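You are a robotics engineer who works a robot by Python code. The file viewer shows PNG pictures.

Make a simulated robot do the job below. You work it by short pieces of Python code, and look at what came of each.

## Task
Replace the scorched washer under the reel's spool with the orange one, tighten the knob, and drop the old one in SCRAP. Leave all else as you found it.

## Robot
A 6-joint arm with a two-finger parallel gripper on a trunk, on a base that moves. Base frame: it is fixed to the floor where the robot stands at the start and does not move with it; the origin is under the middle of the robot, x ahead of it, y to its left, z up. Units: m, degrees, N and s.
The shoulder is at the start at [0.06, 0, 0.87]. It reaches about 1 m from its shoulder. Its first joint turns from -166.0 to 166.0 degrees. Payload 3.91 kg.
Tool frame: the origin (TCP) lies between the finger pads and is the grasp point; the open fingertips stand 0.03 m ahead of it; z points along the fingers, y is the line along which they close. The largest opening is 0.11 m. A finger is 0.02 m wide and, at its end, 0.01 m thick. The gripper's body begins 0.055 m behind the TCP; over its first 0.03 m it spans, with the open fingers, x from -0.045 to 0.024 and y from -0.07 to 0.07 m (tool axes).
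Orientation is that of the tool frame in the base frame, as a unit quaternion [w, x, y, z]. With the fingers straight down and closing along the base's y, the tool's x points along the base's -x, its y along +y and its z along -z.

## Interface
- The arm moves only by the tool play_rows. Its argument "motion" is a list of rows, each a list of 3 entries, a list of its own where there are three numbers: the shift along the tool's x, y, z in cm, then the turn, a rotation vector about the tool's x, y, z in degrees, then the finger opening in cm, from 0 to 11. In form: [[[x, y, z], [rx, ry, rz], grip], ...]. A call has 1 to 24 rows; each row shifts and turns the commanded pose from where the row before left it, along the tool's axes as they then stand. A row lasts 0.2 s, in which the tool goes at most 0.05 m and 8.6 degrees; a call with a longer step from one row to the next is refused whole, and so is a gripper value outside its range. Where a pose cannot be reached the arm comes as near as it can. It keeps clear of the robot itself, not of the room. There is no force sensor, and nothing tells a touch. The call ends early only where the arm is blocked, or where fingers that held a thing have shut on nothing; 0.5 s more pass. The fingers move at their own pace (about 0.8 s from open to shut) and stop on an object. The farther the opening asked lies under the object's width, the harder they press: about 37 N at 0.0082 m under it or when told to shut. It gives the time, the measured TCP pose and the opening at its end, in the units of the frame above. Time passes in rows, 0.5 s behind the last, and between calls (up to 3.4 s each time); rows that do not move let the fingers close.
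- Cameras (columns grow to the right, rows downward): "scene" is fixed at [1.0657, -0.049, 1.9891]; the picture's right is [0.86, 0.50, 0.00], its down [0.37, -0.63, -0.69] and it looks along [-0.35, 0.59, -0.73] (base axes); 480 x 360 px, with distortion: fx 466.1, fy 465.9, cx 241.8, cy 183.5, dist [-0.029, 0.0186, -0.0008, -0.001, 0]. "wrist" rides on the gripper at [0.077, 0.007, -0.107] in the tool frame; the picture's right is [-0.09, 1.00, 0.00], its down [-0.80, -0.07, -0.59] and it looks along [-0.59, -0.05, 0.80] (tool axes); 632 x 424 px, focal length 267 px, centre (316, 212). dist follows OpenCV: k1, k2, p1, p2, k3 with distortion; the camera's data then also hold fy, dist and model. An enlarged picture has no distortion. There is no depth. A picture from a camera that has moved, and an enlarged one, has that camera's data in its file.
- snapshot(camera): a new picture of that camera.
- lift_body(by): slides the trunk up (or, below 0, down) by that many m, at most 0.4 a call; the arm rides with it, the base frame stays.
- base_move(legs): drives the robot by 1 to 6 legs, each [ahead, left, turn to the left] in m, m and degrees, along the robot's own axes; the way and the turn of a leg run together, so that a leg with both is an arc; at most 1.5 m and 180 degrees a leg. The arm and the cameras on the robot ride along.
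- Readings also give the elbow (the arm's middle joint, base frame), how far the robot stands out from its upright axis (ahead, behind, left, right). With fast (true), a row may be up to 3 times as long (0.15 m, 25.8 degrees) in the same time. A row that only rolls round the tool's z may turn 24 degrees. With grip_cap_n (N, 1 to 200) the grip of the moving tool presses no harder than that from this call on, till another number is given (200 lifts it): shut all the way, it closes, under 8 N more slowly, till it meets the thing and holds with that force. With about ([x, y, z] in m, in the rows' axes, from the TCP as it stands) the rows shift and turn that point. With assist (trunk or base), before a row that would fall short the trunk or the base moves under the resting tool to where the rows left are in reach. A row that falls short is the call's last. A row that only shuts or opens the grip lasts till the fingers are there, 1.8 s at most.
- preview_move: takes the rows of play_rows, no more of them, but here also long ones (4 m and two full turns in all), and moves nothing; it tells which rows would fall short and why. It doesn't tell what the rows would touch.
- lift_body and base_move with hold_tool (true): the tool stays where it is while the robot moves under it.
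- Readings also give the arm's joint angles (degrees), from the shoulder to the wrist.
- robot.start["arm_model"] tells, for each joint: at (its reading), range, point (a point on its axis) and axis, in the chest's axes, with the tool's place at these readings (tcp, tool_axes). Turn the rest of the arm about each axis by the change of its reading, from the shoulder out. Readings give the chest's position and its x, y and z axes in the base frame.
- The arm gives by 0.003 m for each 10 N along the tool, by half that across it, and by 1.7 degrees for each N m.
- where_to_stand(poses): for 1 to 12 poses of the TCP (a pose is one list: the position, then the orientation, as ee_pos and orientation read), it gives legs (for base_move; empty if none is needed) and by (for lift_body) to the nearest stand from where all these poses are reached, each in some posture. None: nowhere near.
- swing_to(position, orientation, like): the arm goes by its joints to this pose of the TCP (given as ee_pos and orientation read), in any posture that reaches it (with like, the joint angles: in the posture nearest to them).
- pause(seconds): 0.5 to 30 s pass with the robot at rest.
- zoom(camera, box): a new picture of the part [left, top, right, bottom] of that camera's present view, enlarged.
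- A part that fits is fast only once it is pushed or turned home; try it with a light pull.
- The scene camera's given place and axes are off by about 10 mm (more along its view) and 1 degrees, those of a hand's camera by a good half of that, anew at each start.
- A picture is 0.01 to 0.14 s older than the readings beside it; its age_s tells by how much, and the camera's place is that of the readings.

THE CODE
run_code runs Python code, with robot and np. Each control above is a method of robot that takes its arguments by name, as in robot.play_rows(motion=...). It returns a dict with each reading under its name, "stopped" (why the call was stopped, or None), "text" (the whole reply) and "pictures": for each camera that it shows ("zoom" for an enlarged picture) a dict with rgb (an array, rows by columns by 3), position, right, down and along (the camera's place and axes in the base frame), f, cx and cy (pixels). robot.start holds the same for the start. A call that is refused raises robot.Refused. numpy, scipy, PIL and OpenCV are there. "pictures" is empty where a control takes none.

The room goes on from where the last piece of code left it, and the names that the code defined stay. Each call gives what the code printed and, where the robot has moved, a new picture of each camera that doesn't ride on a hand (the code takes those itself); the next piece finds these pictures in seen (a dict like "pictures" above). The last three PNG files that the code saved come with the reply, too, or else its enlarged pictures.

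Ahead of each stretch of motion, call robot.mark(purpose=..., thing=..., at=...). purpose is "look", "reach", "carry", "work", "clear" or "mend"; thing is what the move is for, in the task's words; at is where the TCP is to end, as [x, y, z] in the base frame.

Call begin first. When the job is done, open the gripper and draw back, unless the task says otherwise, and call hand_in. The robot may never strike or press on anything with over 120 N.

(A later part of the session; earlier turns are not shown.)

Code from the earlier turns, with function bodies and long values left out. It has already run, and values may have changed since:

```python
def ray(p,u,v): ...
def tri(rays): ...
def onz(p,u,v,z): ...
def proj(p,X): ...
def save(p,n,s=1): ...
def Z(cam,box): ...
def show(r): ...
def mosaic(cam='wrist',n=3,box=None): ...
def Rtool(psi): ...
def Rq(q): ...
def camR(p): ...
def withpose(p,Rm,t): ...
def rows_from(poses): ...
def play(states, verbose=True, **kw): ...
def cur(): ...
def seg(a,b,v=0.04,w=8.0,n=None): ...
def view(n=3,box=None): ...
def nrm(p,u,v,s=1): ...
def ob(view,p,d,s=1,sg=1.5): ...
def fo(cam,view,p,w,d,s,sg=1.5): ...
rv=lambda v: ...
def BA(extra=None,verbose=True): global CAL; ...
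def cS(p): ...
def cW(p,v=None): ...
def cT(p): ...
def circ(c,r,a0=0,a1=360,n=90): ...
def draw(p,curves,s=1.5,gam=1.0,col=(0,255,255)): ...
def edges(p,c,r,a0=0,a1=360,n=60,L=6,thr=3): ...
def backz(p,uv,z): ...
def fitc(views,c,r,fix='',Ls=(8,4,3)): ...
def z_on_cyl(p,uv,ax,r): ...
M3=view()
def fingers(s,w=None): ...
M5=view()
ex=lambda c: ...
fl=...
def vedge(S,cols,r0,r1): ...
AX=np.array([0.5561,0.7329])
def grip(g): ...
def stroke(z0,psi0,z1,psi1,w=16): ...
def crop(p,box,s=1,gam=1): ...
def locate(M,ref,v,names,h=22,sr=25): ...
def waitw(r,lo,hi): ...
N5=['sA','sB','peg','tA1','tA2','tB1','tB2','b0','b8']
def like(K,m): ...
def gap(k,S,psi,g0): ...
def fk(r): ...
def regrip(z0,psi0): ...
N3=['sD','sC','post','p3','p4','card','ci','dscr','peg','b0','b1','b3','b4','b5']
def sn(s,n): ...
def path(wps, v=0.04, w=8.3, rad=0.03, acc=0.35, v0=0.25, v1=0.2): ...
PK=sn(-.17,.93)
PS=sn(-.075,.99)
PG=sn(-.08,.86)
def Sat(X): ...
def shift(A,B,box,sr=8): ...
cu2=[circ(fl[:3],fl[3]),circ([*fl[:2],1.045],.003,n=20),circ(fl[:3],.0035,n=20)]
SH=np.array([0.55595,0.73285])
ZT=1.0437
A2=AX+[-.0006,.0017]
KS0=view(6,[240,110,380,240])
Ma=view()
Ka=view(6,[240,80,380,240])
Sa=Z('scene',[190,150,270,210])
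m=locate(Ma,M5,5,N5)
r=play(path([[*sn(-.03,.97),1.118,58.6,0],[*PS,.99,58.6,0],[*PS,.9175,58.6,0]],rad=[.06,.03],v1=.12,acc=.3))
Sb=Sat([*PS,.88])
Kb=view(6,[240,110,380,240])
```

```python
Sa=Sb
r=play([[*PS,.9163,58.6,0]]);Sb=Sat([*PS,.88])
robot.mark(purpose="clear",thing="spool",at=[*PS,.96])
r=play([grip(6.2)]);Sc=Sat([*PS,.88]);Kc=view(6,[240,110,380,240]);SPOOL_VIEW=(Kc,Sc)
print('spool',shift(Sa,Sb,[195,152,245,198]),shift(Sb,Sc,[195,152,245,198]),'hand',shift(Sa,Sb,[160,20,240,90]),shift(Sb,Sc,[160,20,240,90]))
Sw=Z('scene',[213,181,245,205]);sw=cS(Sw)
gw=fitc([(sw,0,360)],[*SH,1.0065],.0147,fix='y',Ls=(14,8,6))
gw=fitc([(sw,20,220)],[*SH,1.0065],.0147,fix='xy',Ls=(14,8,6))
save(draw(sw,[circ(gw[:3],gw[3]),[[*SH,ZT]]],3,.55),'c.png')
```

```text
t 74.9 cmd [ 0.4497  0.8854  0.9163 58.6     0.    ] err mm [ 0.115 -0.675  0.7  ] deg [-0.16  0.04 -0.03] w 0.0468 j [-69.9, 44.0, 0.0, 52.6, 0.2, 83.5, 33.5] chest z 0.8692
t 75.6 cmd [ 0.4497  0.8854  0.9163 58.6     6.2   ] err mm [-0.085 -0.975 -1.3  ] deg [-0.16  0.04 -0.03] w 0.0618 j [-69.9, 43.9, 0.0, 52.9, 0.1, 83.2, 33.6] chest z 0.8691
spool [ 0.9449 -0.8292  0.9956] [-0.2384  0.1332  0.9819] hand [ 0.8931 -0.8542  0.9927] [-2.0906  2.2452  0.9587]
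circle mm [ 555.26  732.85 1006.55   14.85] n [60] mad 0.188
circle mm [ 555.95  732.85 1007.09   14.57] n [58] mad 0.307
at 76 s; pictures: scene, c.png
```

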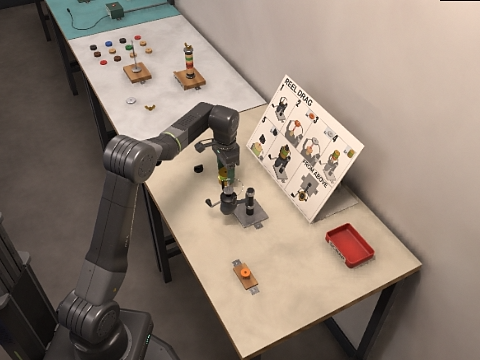

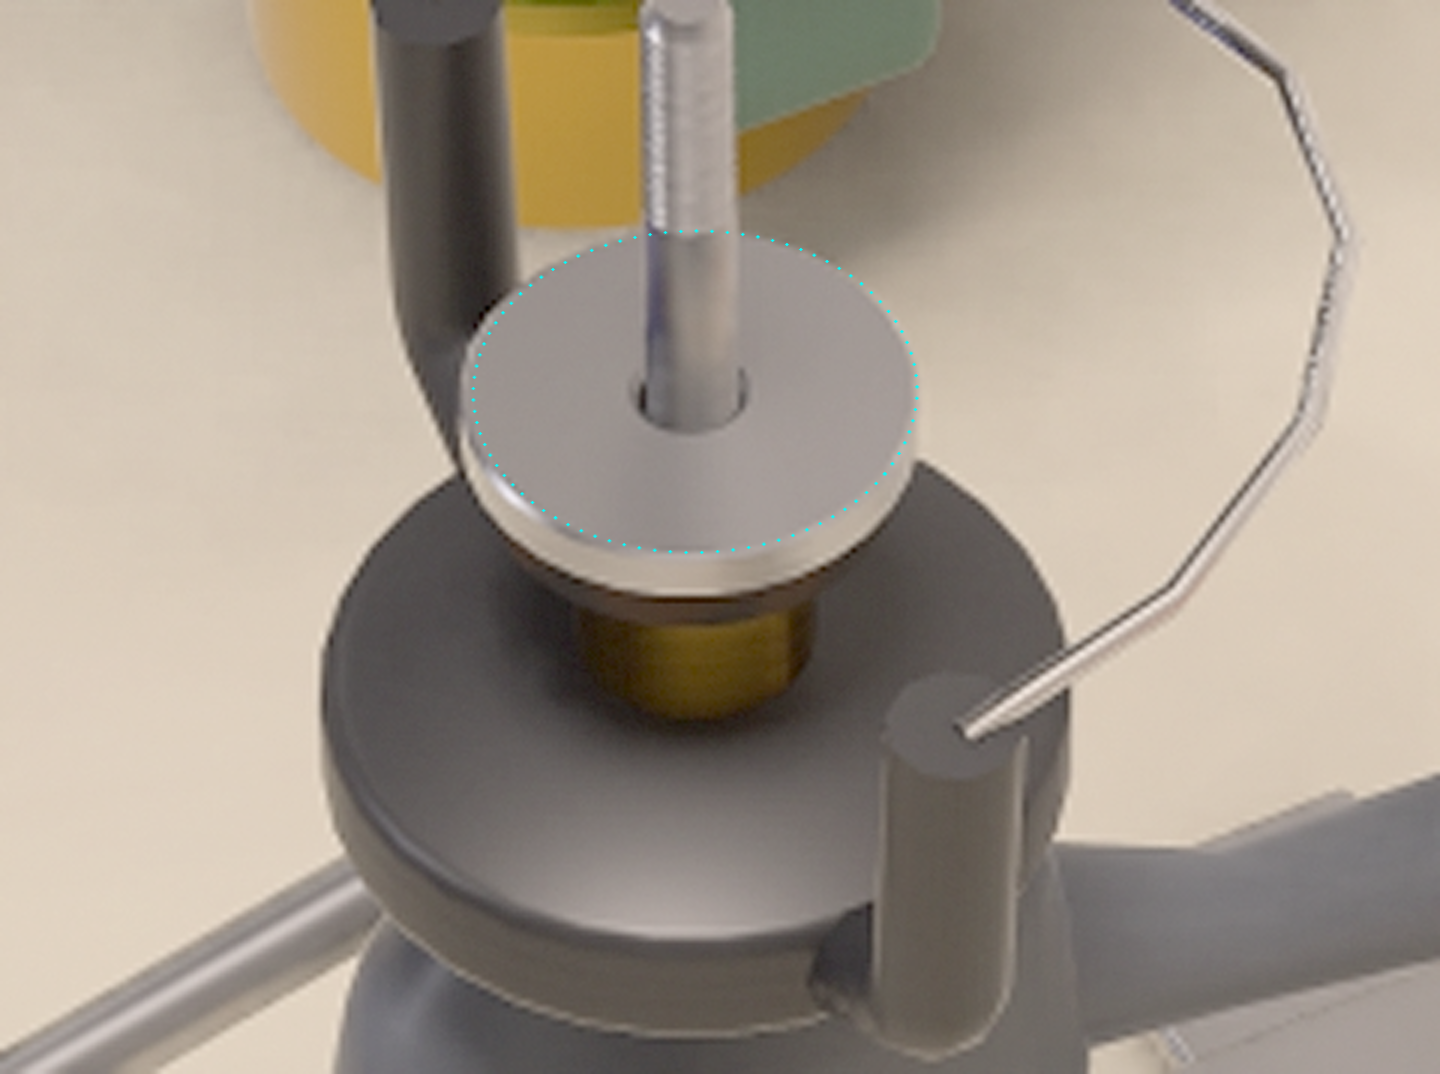

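```python
A3=SH+[-.0004,.0015]
robot.mark(purpose="reach",thing="grey washer",at=[*SH,1.0337])
r=play(path([[*PS,1.0,55,5.6],[*sn(-.01,.96),1.11,10,4.2],[*A3,1.108,-31.6,4.2],[*A3,1.042,-31.6,4.2]],rad=[.03,.05,.022]))
Ma=view();Ka=view(6,[240,110,380,240]);Sa=Z('scene',[190,150,270,210])
m=locate(Ma,M3,3,N3)
gw=fitc([(like(Ka,m),-110,50),(cS(Sw),50,190)],[*SH,1.0067],.015)
gb=fitc([(like(Ka,m),100,200),(cS(Sw),-110,-10)],[*gw[:2],1.003],gw[3],fix='r',Ls=(4,3))
cu2=[circ(gw[:3],gw[3]),circ(gb[:3],gb[3]),circ([*SH,ZT],.002,n=20)]
save(Ma,'a.png');save(draw(like(Ka,m),cu2,1.6,.6),'b.png');save(draw(cS(Sa),cu2,3,.7),'c.png')
```

```text
t 79.4 cmd [  0.5556   0.7343   1.042  -31.6      4.2   ] err mm [ 0.35 -2.75 -0.5 ] deg [ 0.11 -0.03  0.02] w 0.0419 j [-57.9, 22.9, 0.0, 65.3, 0.0, 91.7, 111.8] chest z 0.8702
located n 8 rms 0.3702900766034175 rot [ 0.1095 -0.0339 -0.0562] d mm [ 1.0725 -1.0676 -1.5224] tcp [0.5566 0.7333 1.0405]
circle mm [ 555.55  733.08 1006.01   15.29] n [57, 55] mad 0.084
circle mm [ 555.54  732.83 1003.51   15.29] n [39, 60] mad 0.047
at 79 s; pictures: scene, a.png, b.png, c.png
```

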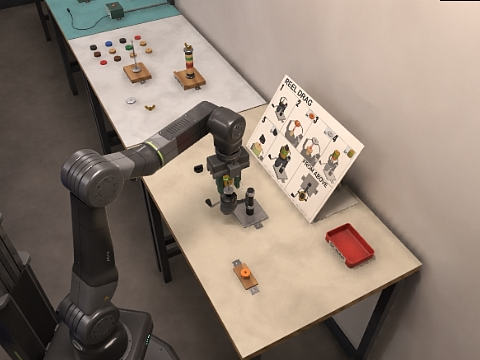

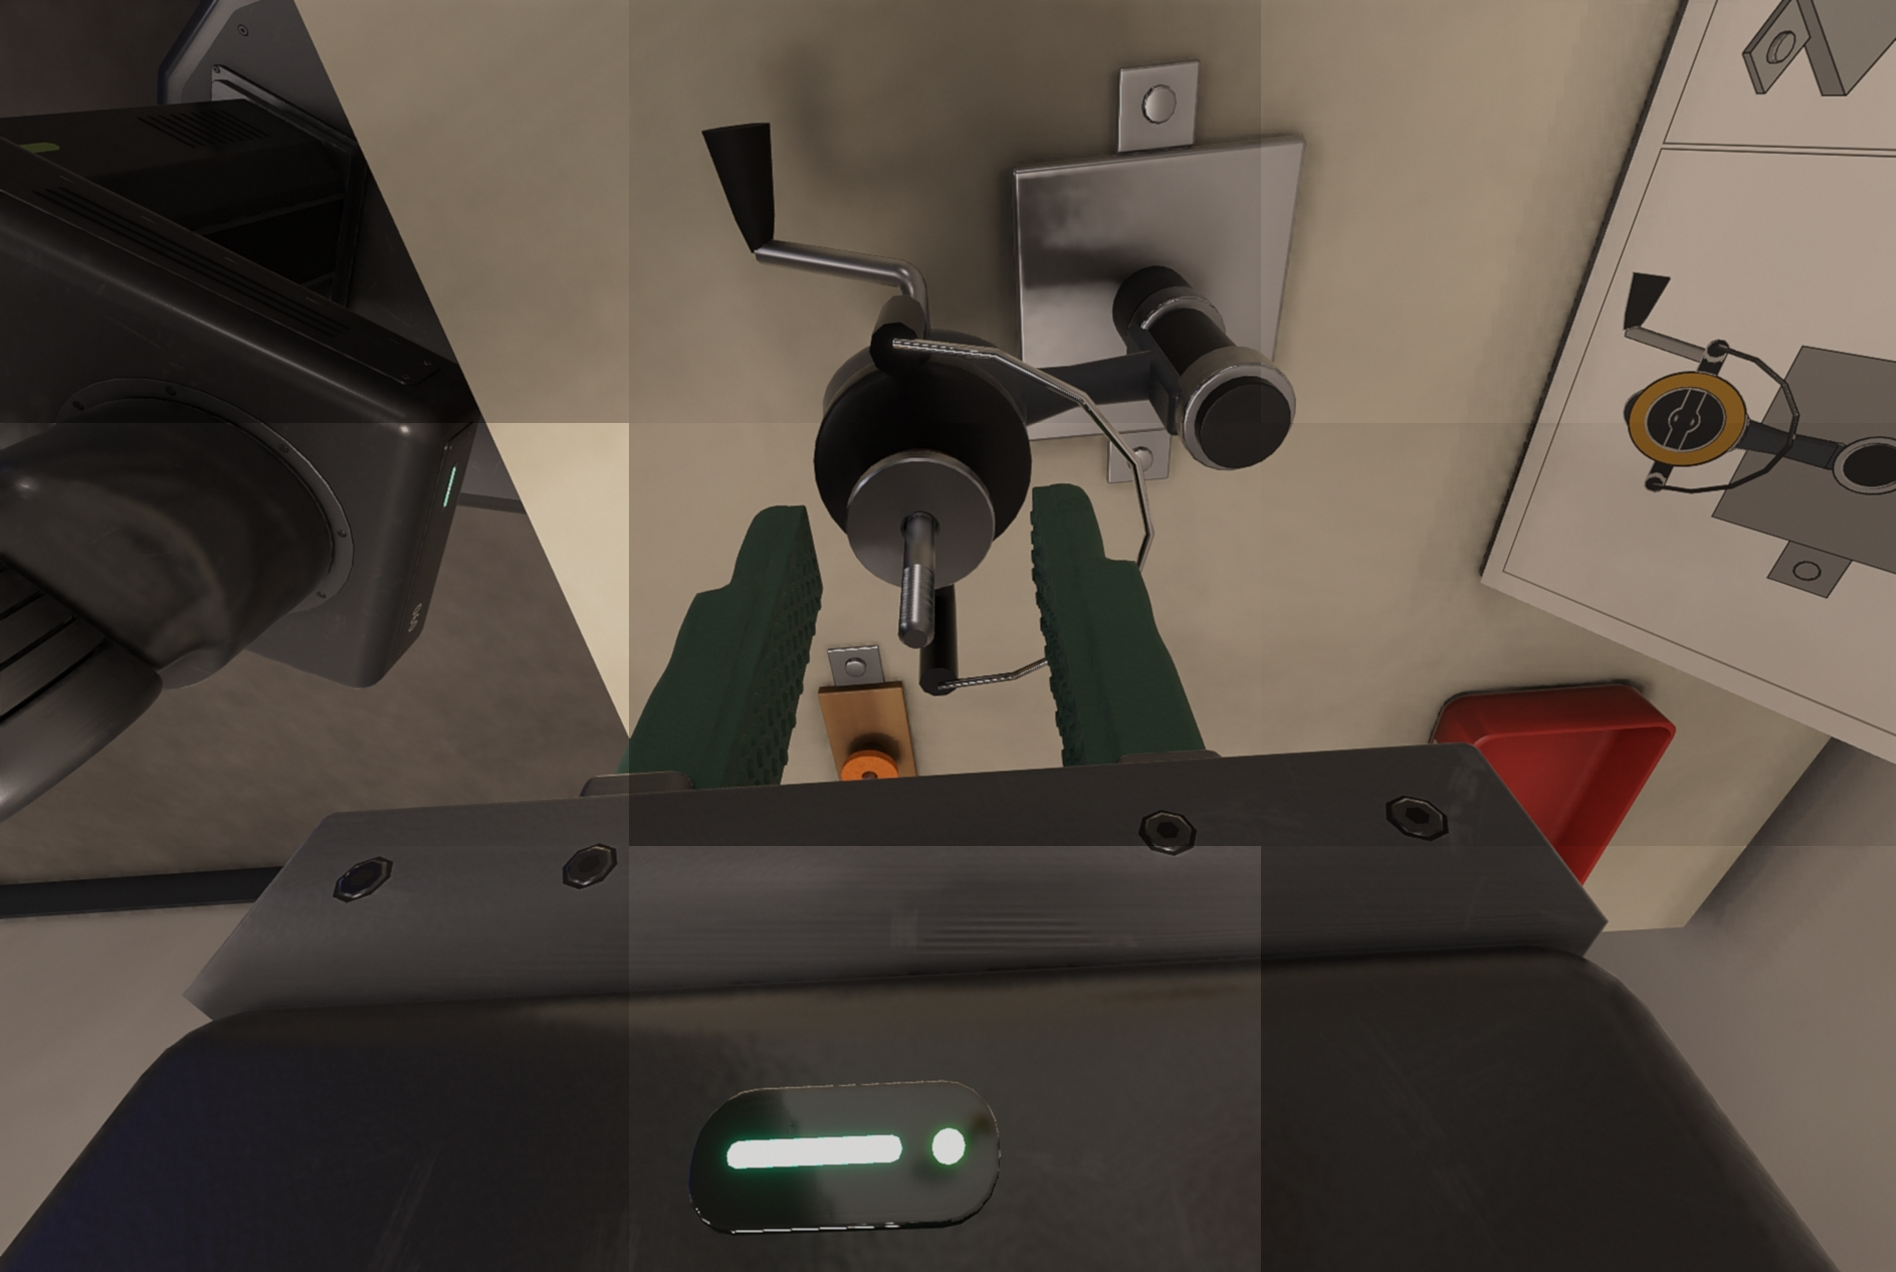

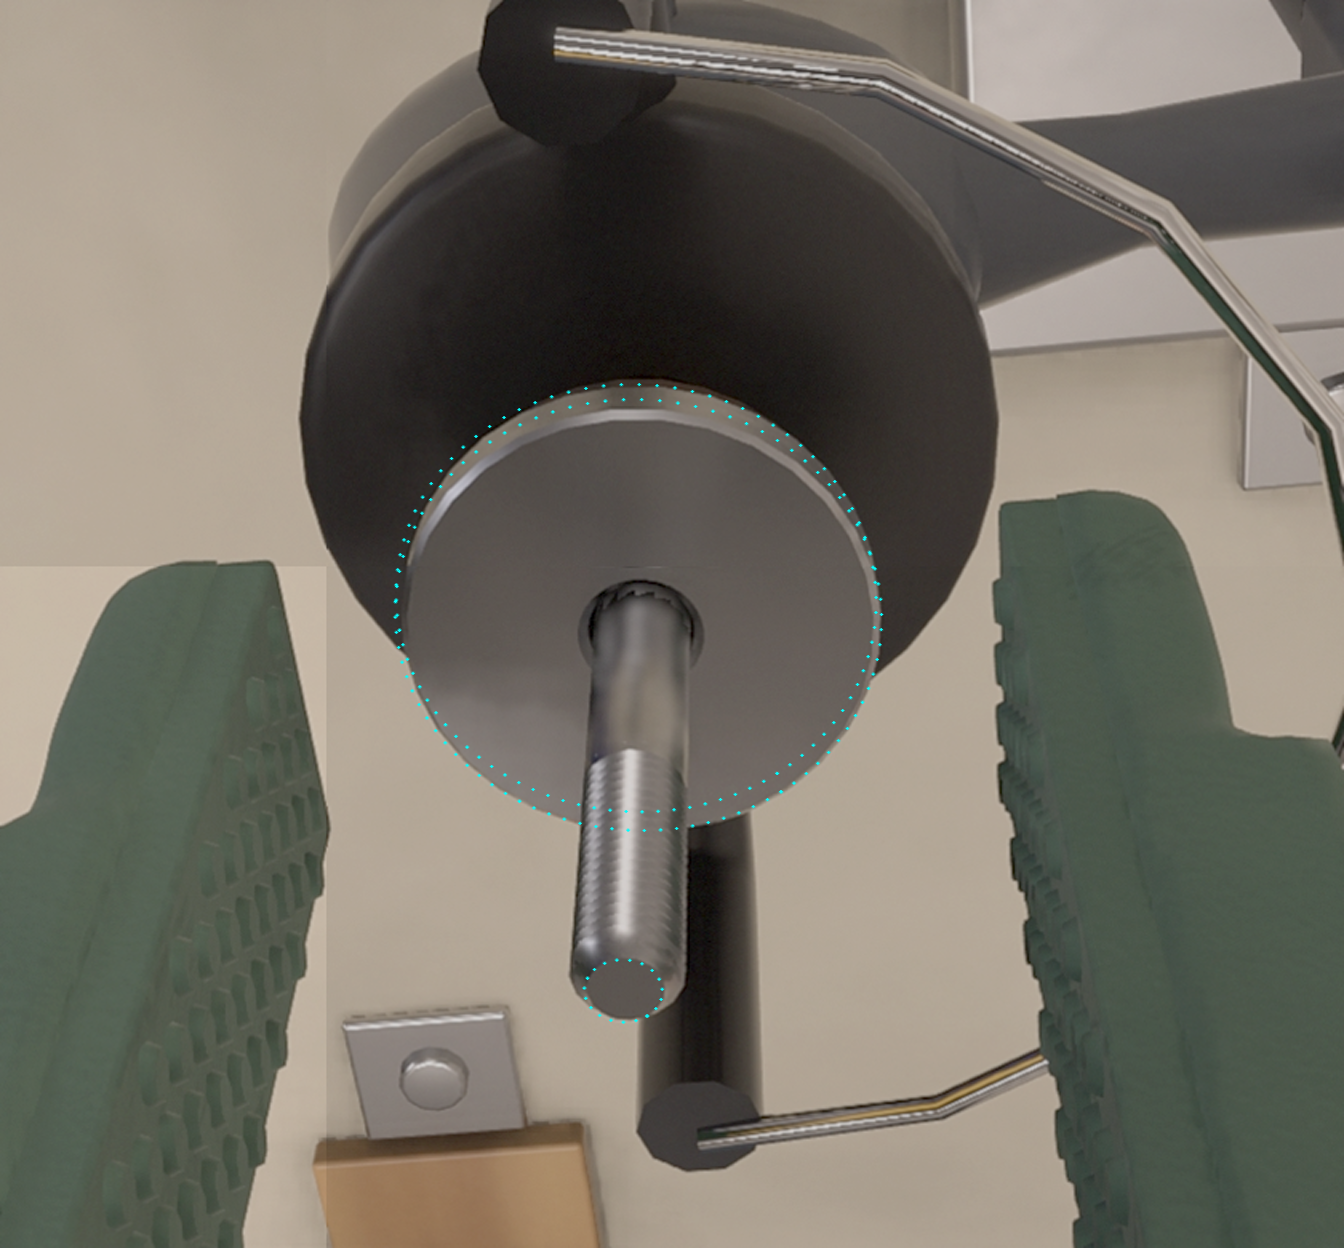

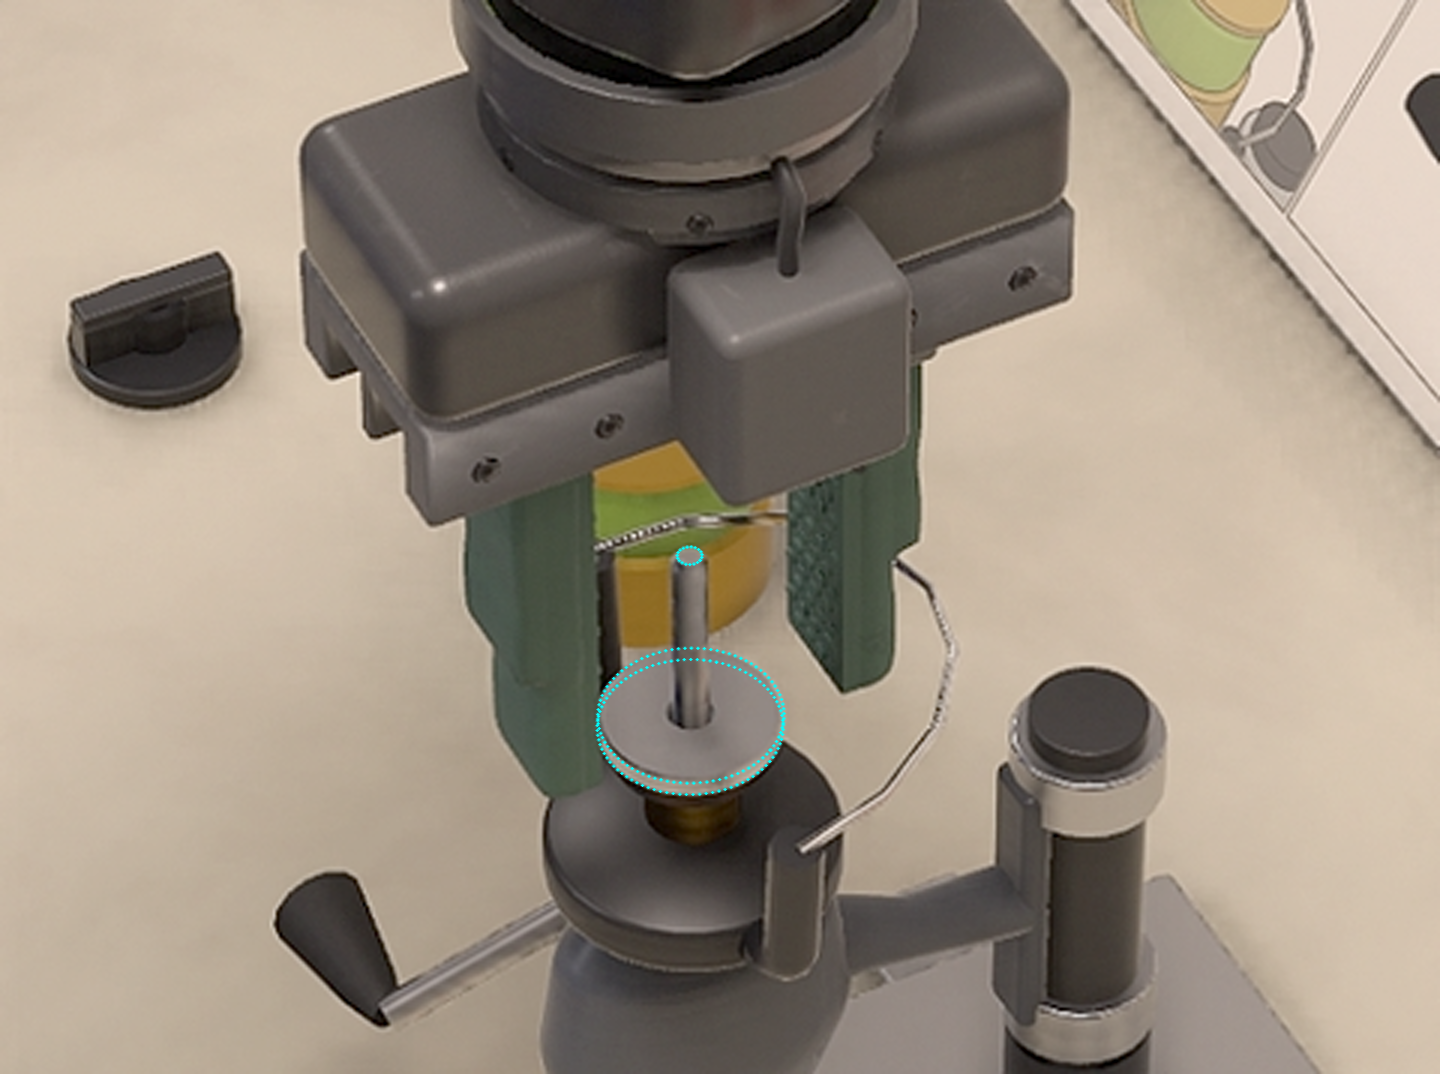

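```python
R4=Ma;CAL['cam']['r4']=(camR(m),m['position']);CAL['P']['tip']=np.array([*SH,ZT])
N4=['sD','sA','post','p3','p4','card','ci','dscr','b0','b1','b3','b4','b7','b8','tip','c2']
def tcp_of(m): Rt=camR(m)@CAL['Rc'].T;return m['position']-Rt@CAL['tc']
def toward(m,X,g=None,psi=None):
    s=cur();s[:3]+=np.array(X)-tcp_of(m)
    if g is not None: s[4]=g
    if psi is not None: s[3]=psi
    return s
r=play(seg(cur(),toward(m,[*SH,1.0335],3.8),n=2))
Ma=view();m=locate(Ma,R4,'r4',N4);Sa=Z('scene',[213,181,245,205])
s=cur();s[:3]=tcp_of(m)
save(draw(cS(Sa),[fingers(s,r['width'])],3,.6),'c.png')
```

```text
t 80.4 cmd [  0.5549   0.7339   1.035  -31.6      3.8   ] err mm [ 0.7225 -1.3176 -0.6224] deg [-0.03 -0.11  0.02] w 0.0379 j [-58.0, 23.0, 0.0, 66.3, -0.1, 90.7, 111.9] chest z 0.8702
located n 14 rms 0.39829127520172697 rot [ 0.0347 -0.0336 -0.0515] d mm [ 0.8219 -0.4569 -1.6694] tcp [0.5557 0.7335 1.0334]
at 80 s; pictures: scene, c.png
```

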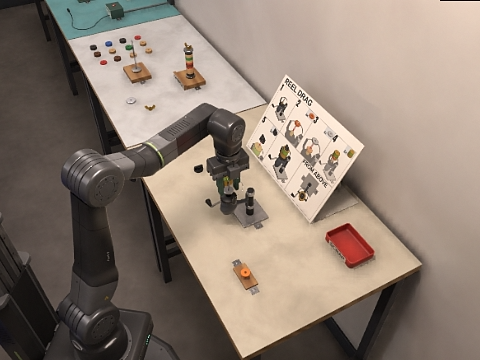

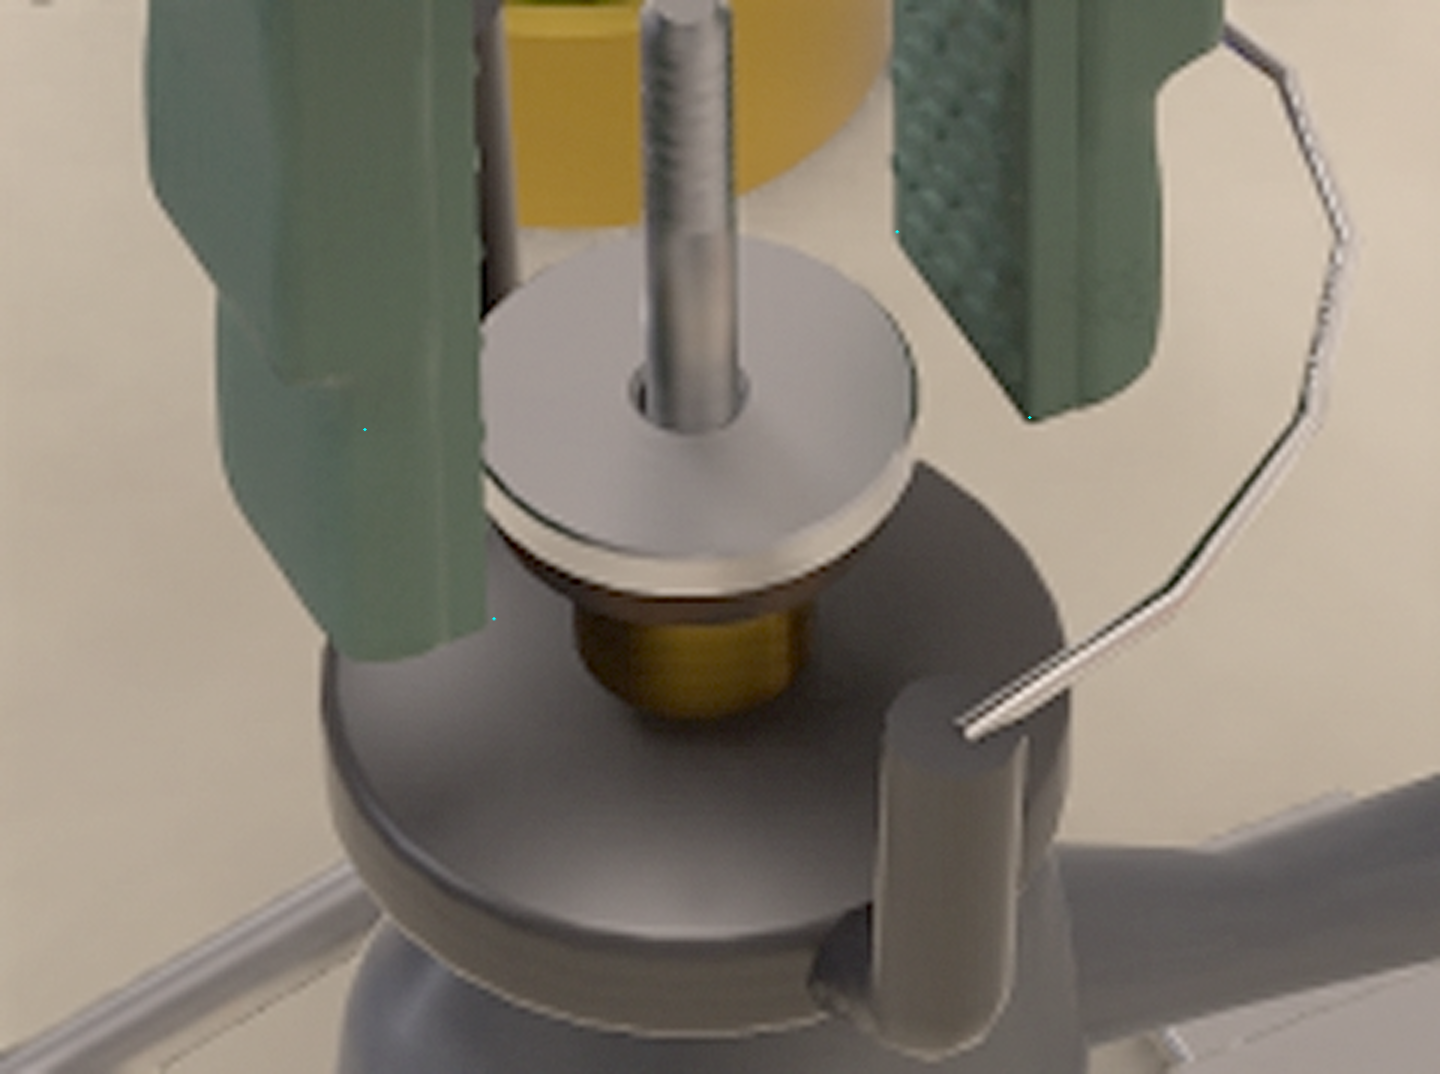

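```python
s=cur();s[:2]+=[.0002,-.0005];s[4]=3.5
s2_=s.copy();s2_[4]=0
r=play([s,s2_]);assert .026<r['width']<.032
Ma=view();m=locate(Ma,R4,'r4',N4);KG0=view(6,[260,130,366,230])
robot.mark(purpose="carry",thing="grey washer",at=[*PG,.890])
s=cur();s[2]=1.090
r=play(path([s],v=.013))
Ma=view();m=locate(Ma,R4,'r4',N4);KG1=view(6,[260,130,366,230]);Sa=Z('scene',[190,150,270,210])
save(np.hstack([draw(k,[],1.4,.6) for k in (KG0,KG1)]),'b.png');save(draw(cS(Sa),[],3,.6),'c.png')
```

```text
t 81.4 cmd [  0.5551   0.7334   1.035  -31.6      0.    ] err mm [ 0.5225 -0.8176 -0.9224] deg [-0.11  0.03  0.02] w 0.0283 j [-58.0, 23.1, 0.0, 66.3, -0.1, 90.7, 111.9] chest z 0.8702
located n 12 rms 0.22277027718677062 rot [-0.0786 -0.033  -0.0416] d mm [ 0.5251 -0.0332 -1.8045] tcp [0.5556 0.7334 1.0332]
t 83.2 cmd [  0.5551   0.7334   1.09   -31.6      0.    ] err mm [ 1.0225 -1.0176 -0.4   ] deg [-0.14 -0.08  0.02] w 0.0283 j [-58.0, 22.7, 0.0, 57.9, -0.1, 99.6, 111.8] chest z 0.8702
located n 8 rms 0.3746372705794574 rot [-0.1414 -0.0915 -0.0593] d mm [ 1.0654 -0.2876 -0.1946] tcp [0.5561 0.7331 1.0898]
at 83 s; pictures: scene, b.png, c.png
```

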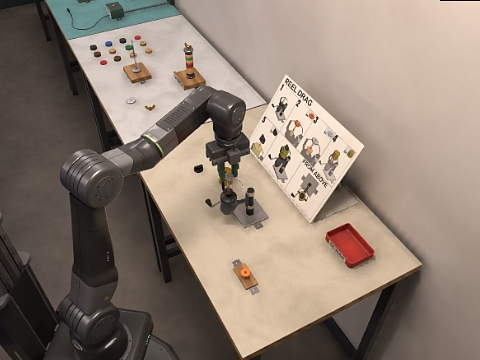

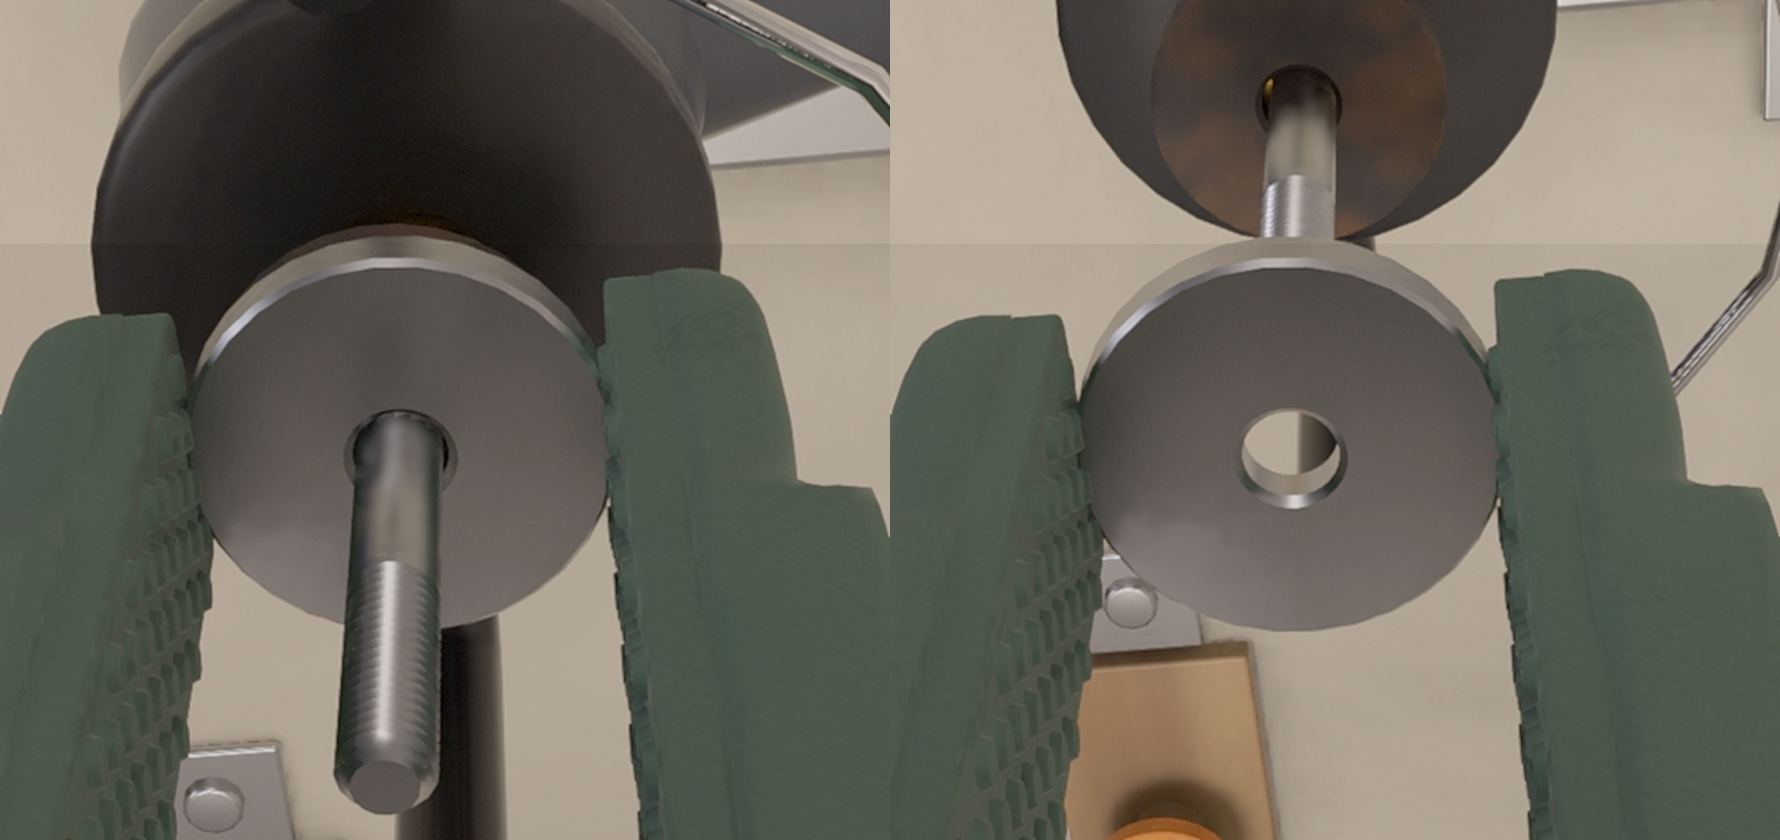

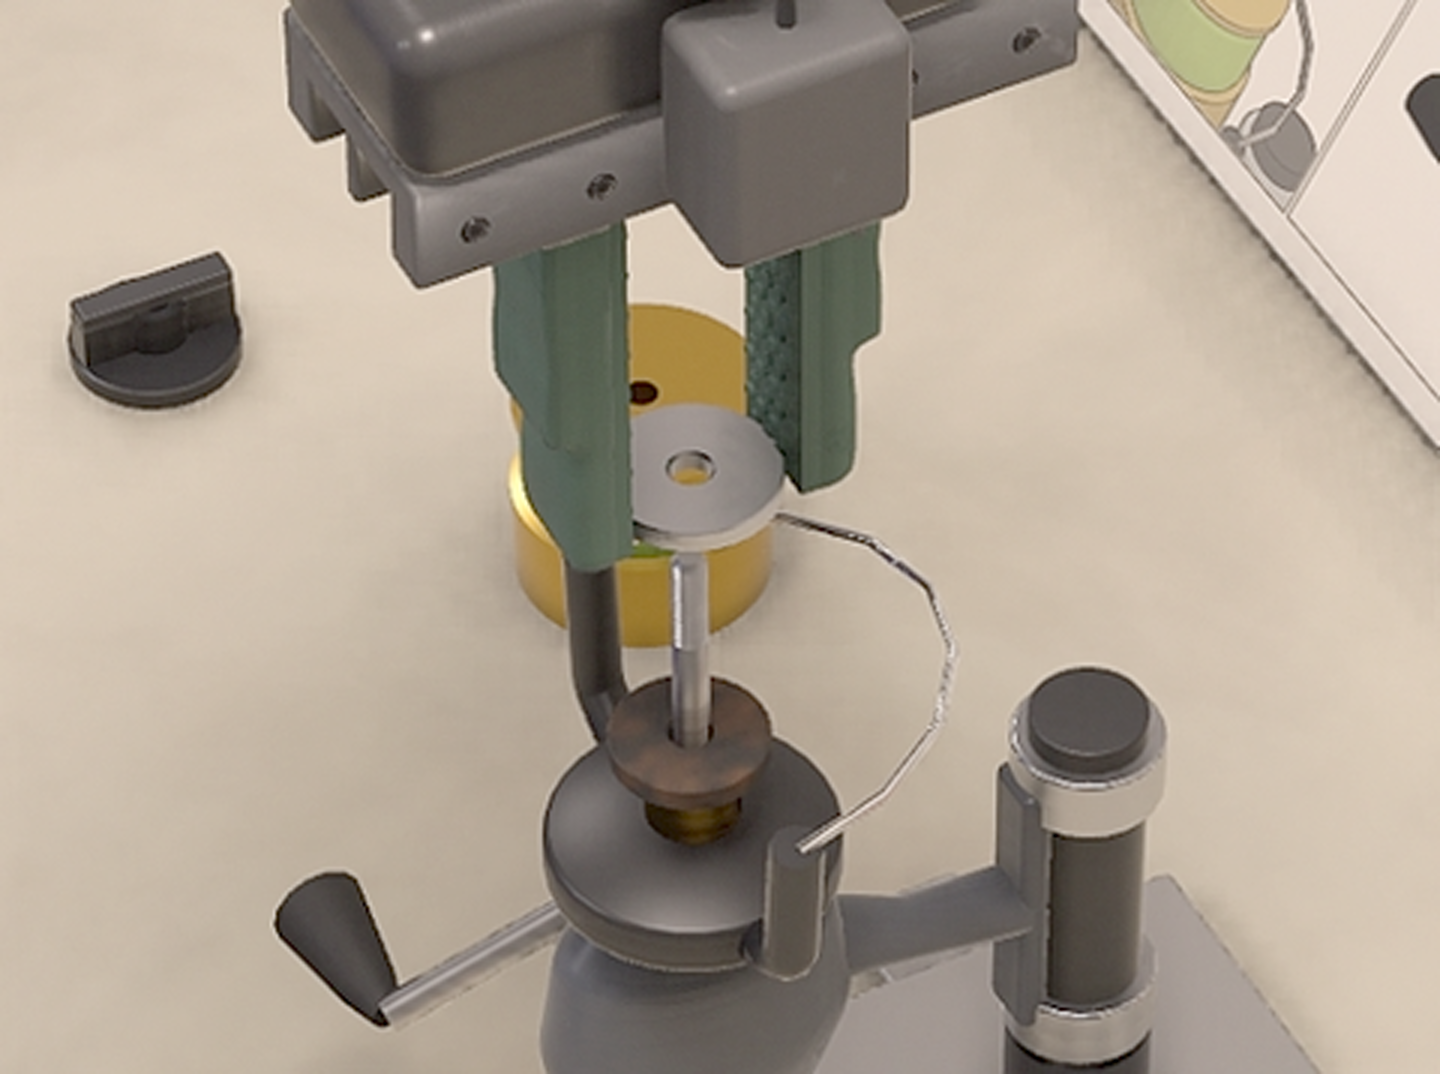

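```python
robot.mark(purpose="carry",thing="grey washer",at=[*PG,.889])
r=play(path([[*sn(-.04,.872),1.085,-31.6,0],[*PG,.96,-31.6,0],[*PG,.889,-31.6,0]],rad=[.06,.03],v1=.12,acc=.3))
Sb=Sat([*PG,.87]);Kb=view(6,[260,130,366,230]);Ma=view()
m=locate(Ma,R4,'r4',['sD','p3','p4','cx'])
save(Ma,'a.png');save(np.hstack([draw(k,[],1.4,.6) for k in (KG1,Kb)]),'b.png');save(draw(cS(Sb),[circ([*PG,.856],.015)],3,.7),'c.png')
```

```text
t 86.0 cmd [  0.3779   0.7768   0.889  -31.6      0.    ] err mm [-1.54 -1.82  1.5 ] deg [-0.03 -0.11  0.02] w 0.0283 j [-78.7, 31.4, 0.0, 78.1, -0.1, 70.5, 132.6] chest z 0.8702
Traceback (most recent call last):
  File "code38", line 4, in <module>
    m=locate(Ma,R4,'r4',['sD','p3','p4','cx'])
  File "code20", line 24, in locate
    s=least_squares(lambda d:np.r_[(proj(cam(d),X)-U).ravel()/.4,d[:3]/np.radians(.3),d[3:]/.003],np.zeros(6),x_scale=1e-3,loss='soft_l1')
  File "code20", line 24, in <lambda>
    s=least_squares(lambda d:np.r_[(proj(cam(d),X)-U).ravel()/.4,d[:3]/np.radians(.3),d[3:]/.003],np.zeros(6),x_scale=1e-3,loss='soft_l1')
                                    ~~~~^^^^^^^^^^
  File "code4", line 21, in proj
    q=np.array(X)-p['position'];z=q@p['along']
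      ~~~~~~~~~~~^~~~~~~~~~~~~~
ValueError: operands could not be broadcast together with shapes (0,) (3,)
at 86 s; pictures: scene, 474_zoom.png, 475_zoom.png, 476_zoom.png
```

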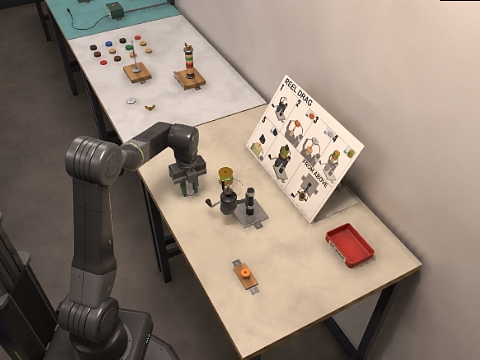

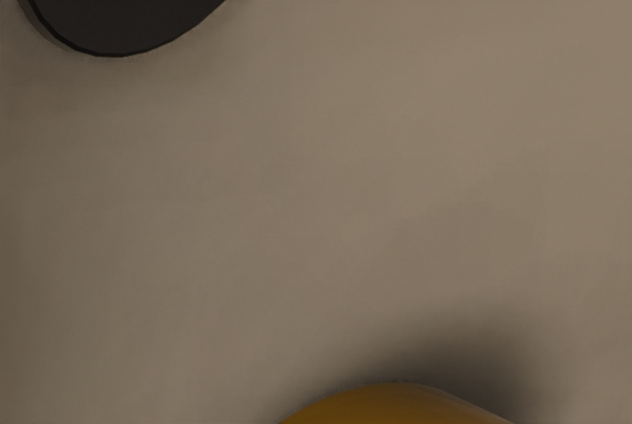

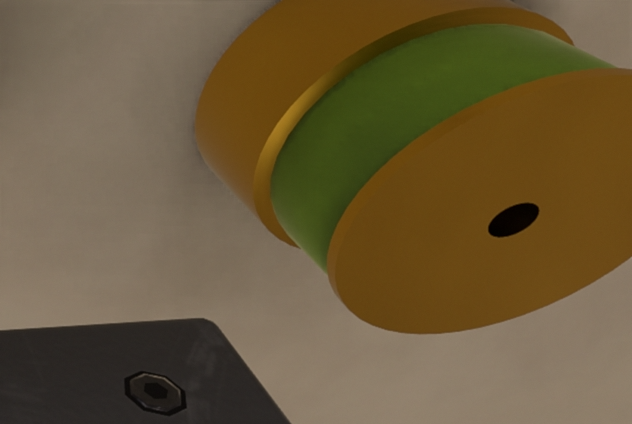

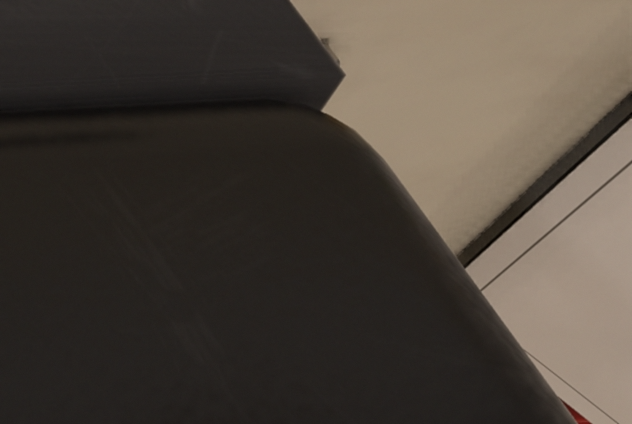

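```python
save(np.hstack([draw(k,[],1.4,.6) for k in (KG1,Kb)]),'b.png');save(draw(cS(Sb),[circ([*PG,.856],.015)],3,.7),'c.png')
```

```text
at 86 s; pictures: b.png, c.png
```

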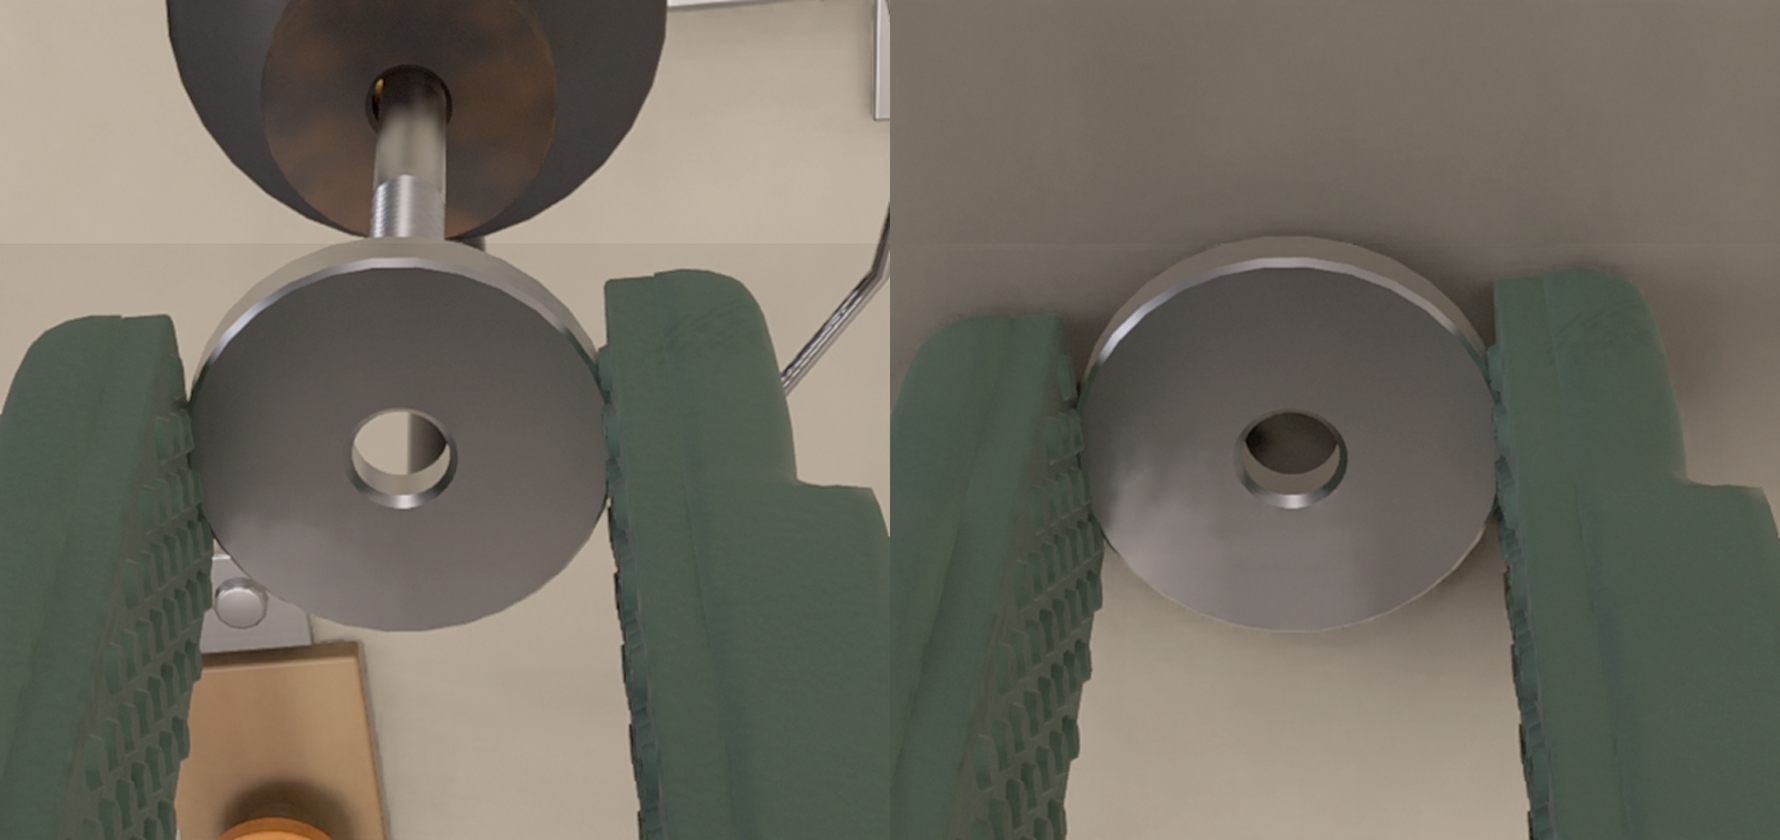

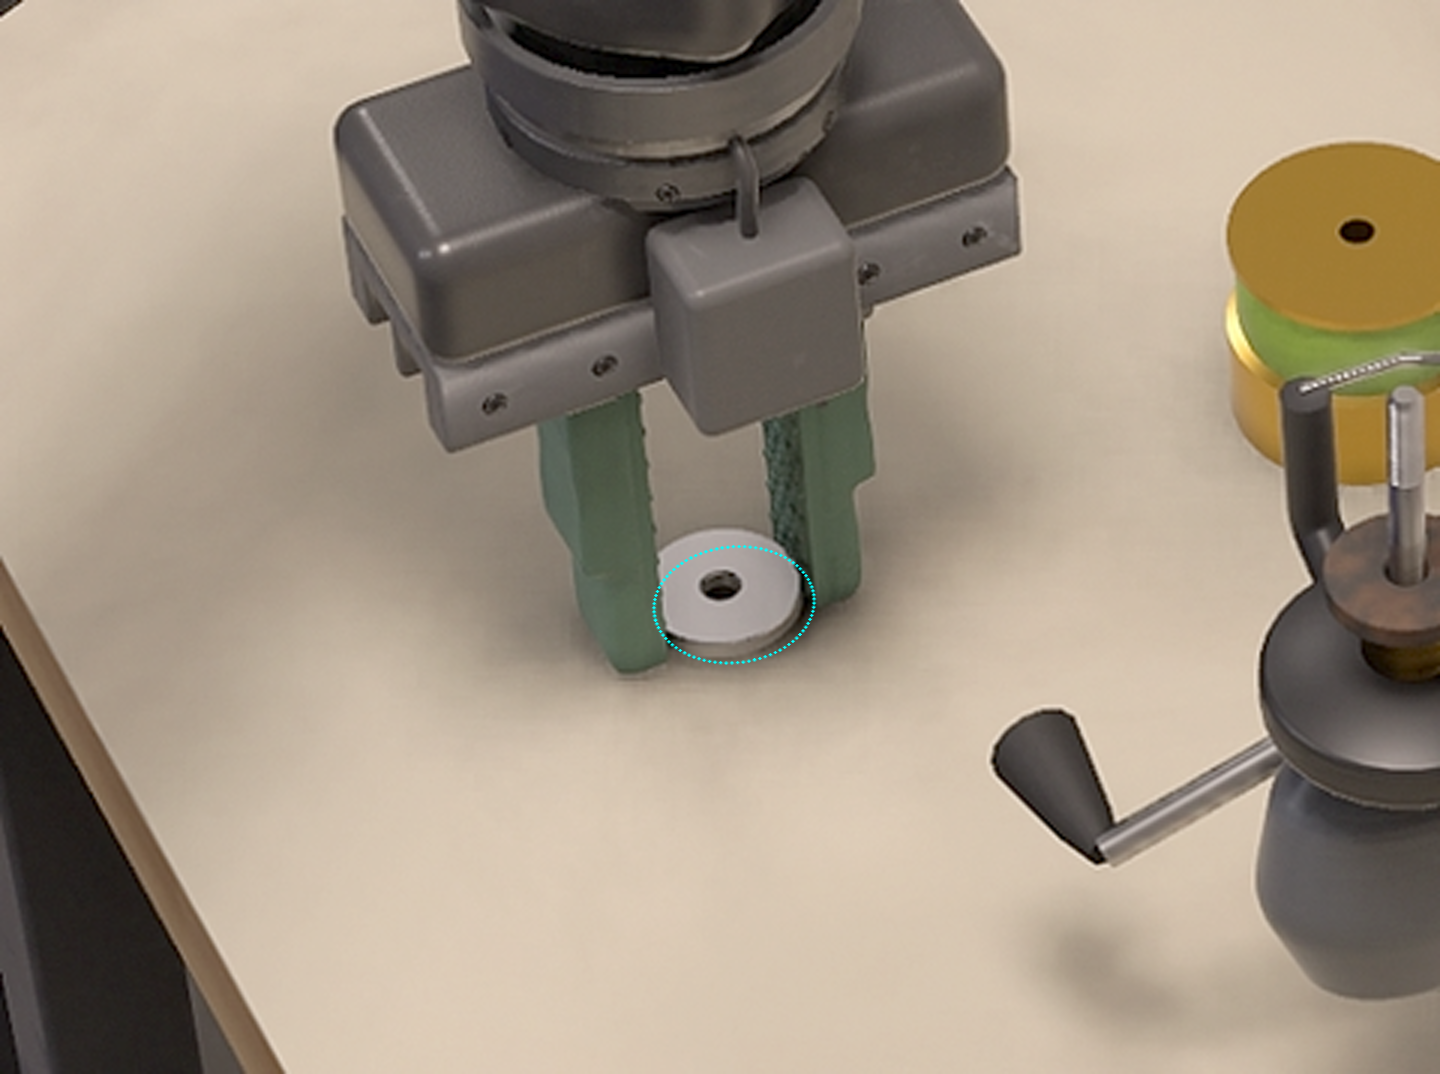

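```python
robot.mark(purpose="clear",thing="grey washer",at=[*PG,.95])
r=play([grip(4.0)]);Sc=Sat([*PG,.87]);Kc=view(6,[260,130,366,230]);GREY_VIEW=(Kc,Sc)
print('washer',shift(Sb,Sc,[225,172,255,222]),'hand',shift(Sb,Sc,[130,70,200,135]),'in wrist',shift(Kb,Kc,[230,270,350,380],20))
robot.mark(purpose="reach",thing="scorched washer",at=[*SH,1.029])
A3=np.array([.5551,.7335])
r=play(path([[*PG,.97,-31.6,4.0],[*sn(-.03,.875),1.10,-31.6,3.9],[*A3,1.10,-31.6,3.8],[*A3,1.038,-31.6,3.8]],rad=[.03,.05,.018]))
Ma=view();Ka=view(6,[260,130,366,230]);Sa=Z('scene',[213,181,245,205])
m=locate(Ma,R4,'r4',N4)
ow=fitc([(like(Ka,m),-110,50),(cS(Sa),50,190)],[*SH,1.0023],.0133)
obt=fitc([(cS(Sa),-110,-10)],[*ow[:2],.999],ow[3],fix='xyr',Ls=(8,5))
cu2=[circ(ow[:3],ow[3]),circ(obt[:3],obt[3]),circ([*SH,ZT],.002,n=20)]
save(np.hstack([draw(Kc,[],1.4,.6),draw(like(Ka,m),cu2,1.4,.6)]),'b.png');save(draw(cS(Sa),cu2,3,.6),'c.png')
```

```text
t 87.1 cmd [  0.3779   0.7768   0.889  -31.6      4.    ] err mm [-1.54 -1.92  1.5 ] deg [-0.03 -0.11  0.02] w 0.0398 j [-78.7, 31.4, 0.0, 78.1, -0.1, 70.6, 132.6] chest z 0.8689
washer [-0.1153  1.1341  0.9549] hand [-0.0869 -0.0766  0.9936] in wrist [ 1.5361 -6.9692  0.9848]
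t 90.1 cmd [  0.5551   0.7335   1.038  -31.6      3.8   ] err mm [-0.5 -2.5  1.9] deg [-0.22  0.06  0.02] w 0.0373 j [-58.0, 22.8, 0.0, 65.6, 0.0, 91.7, 111.9] chest z 0.8689
located n 13 rms 0.8593591844500938 rot [-0.1184  0.0867 -0.0107] d mm [-0.3101 -1.103   1.3709] tcp [0.5548 0.7324 1.0394]
circle mm [ 555.74  732.45 1002.43   13.49] n [52, 52] mad 0.101
circle mm [555.74 732.45 998.45  13.49] n [53] mad 0.078
at 90 s; pictures: scene, b.png, c.png
```

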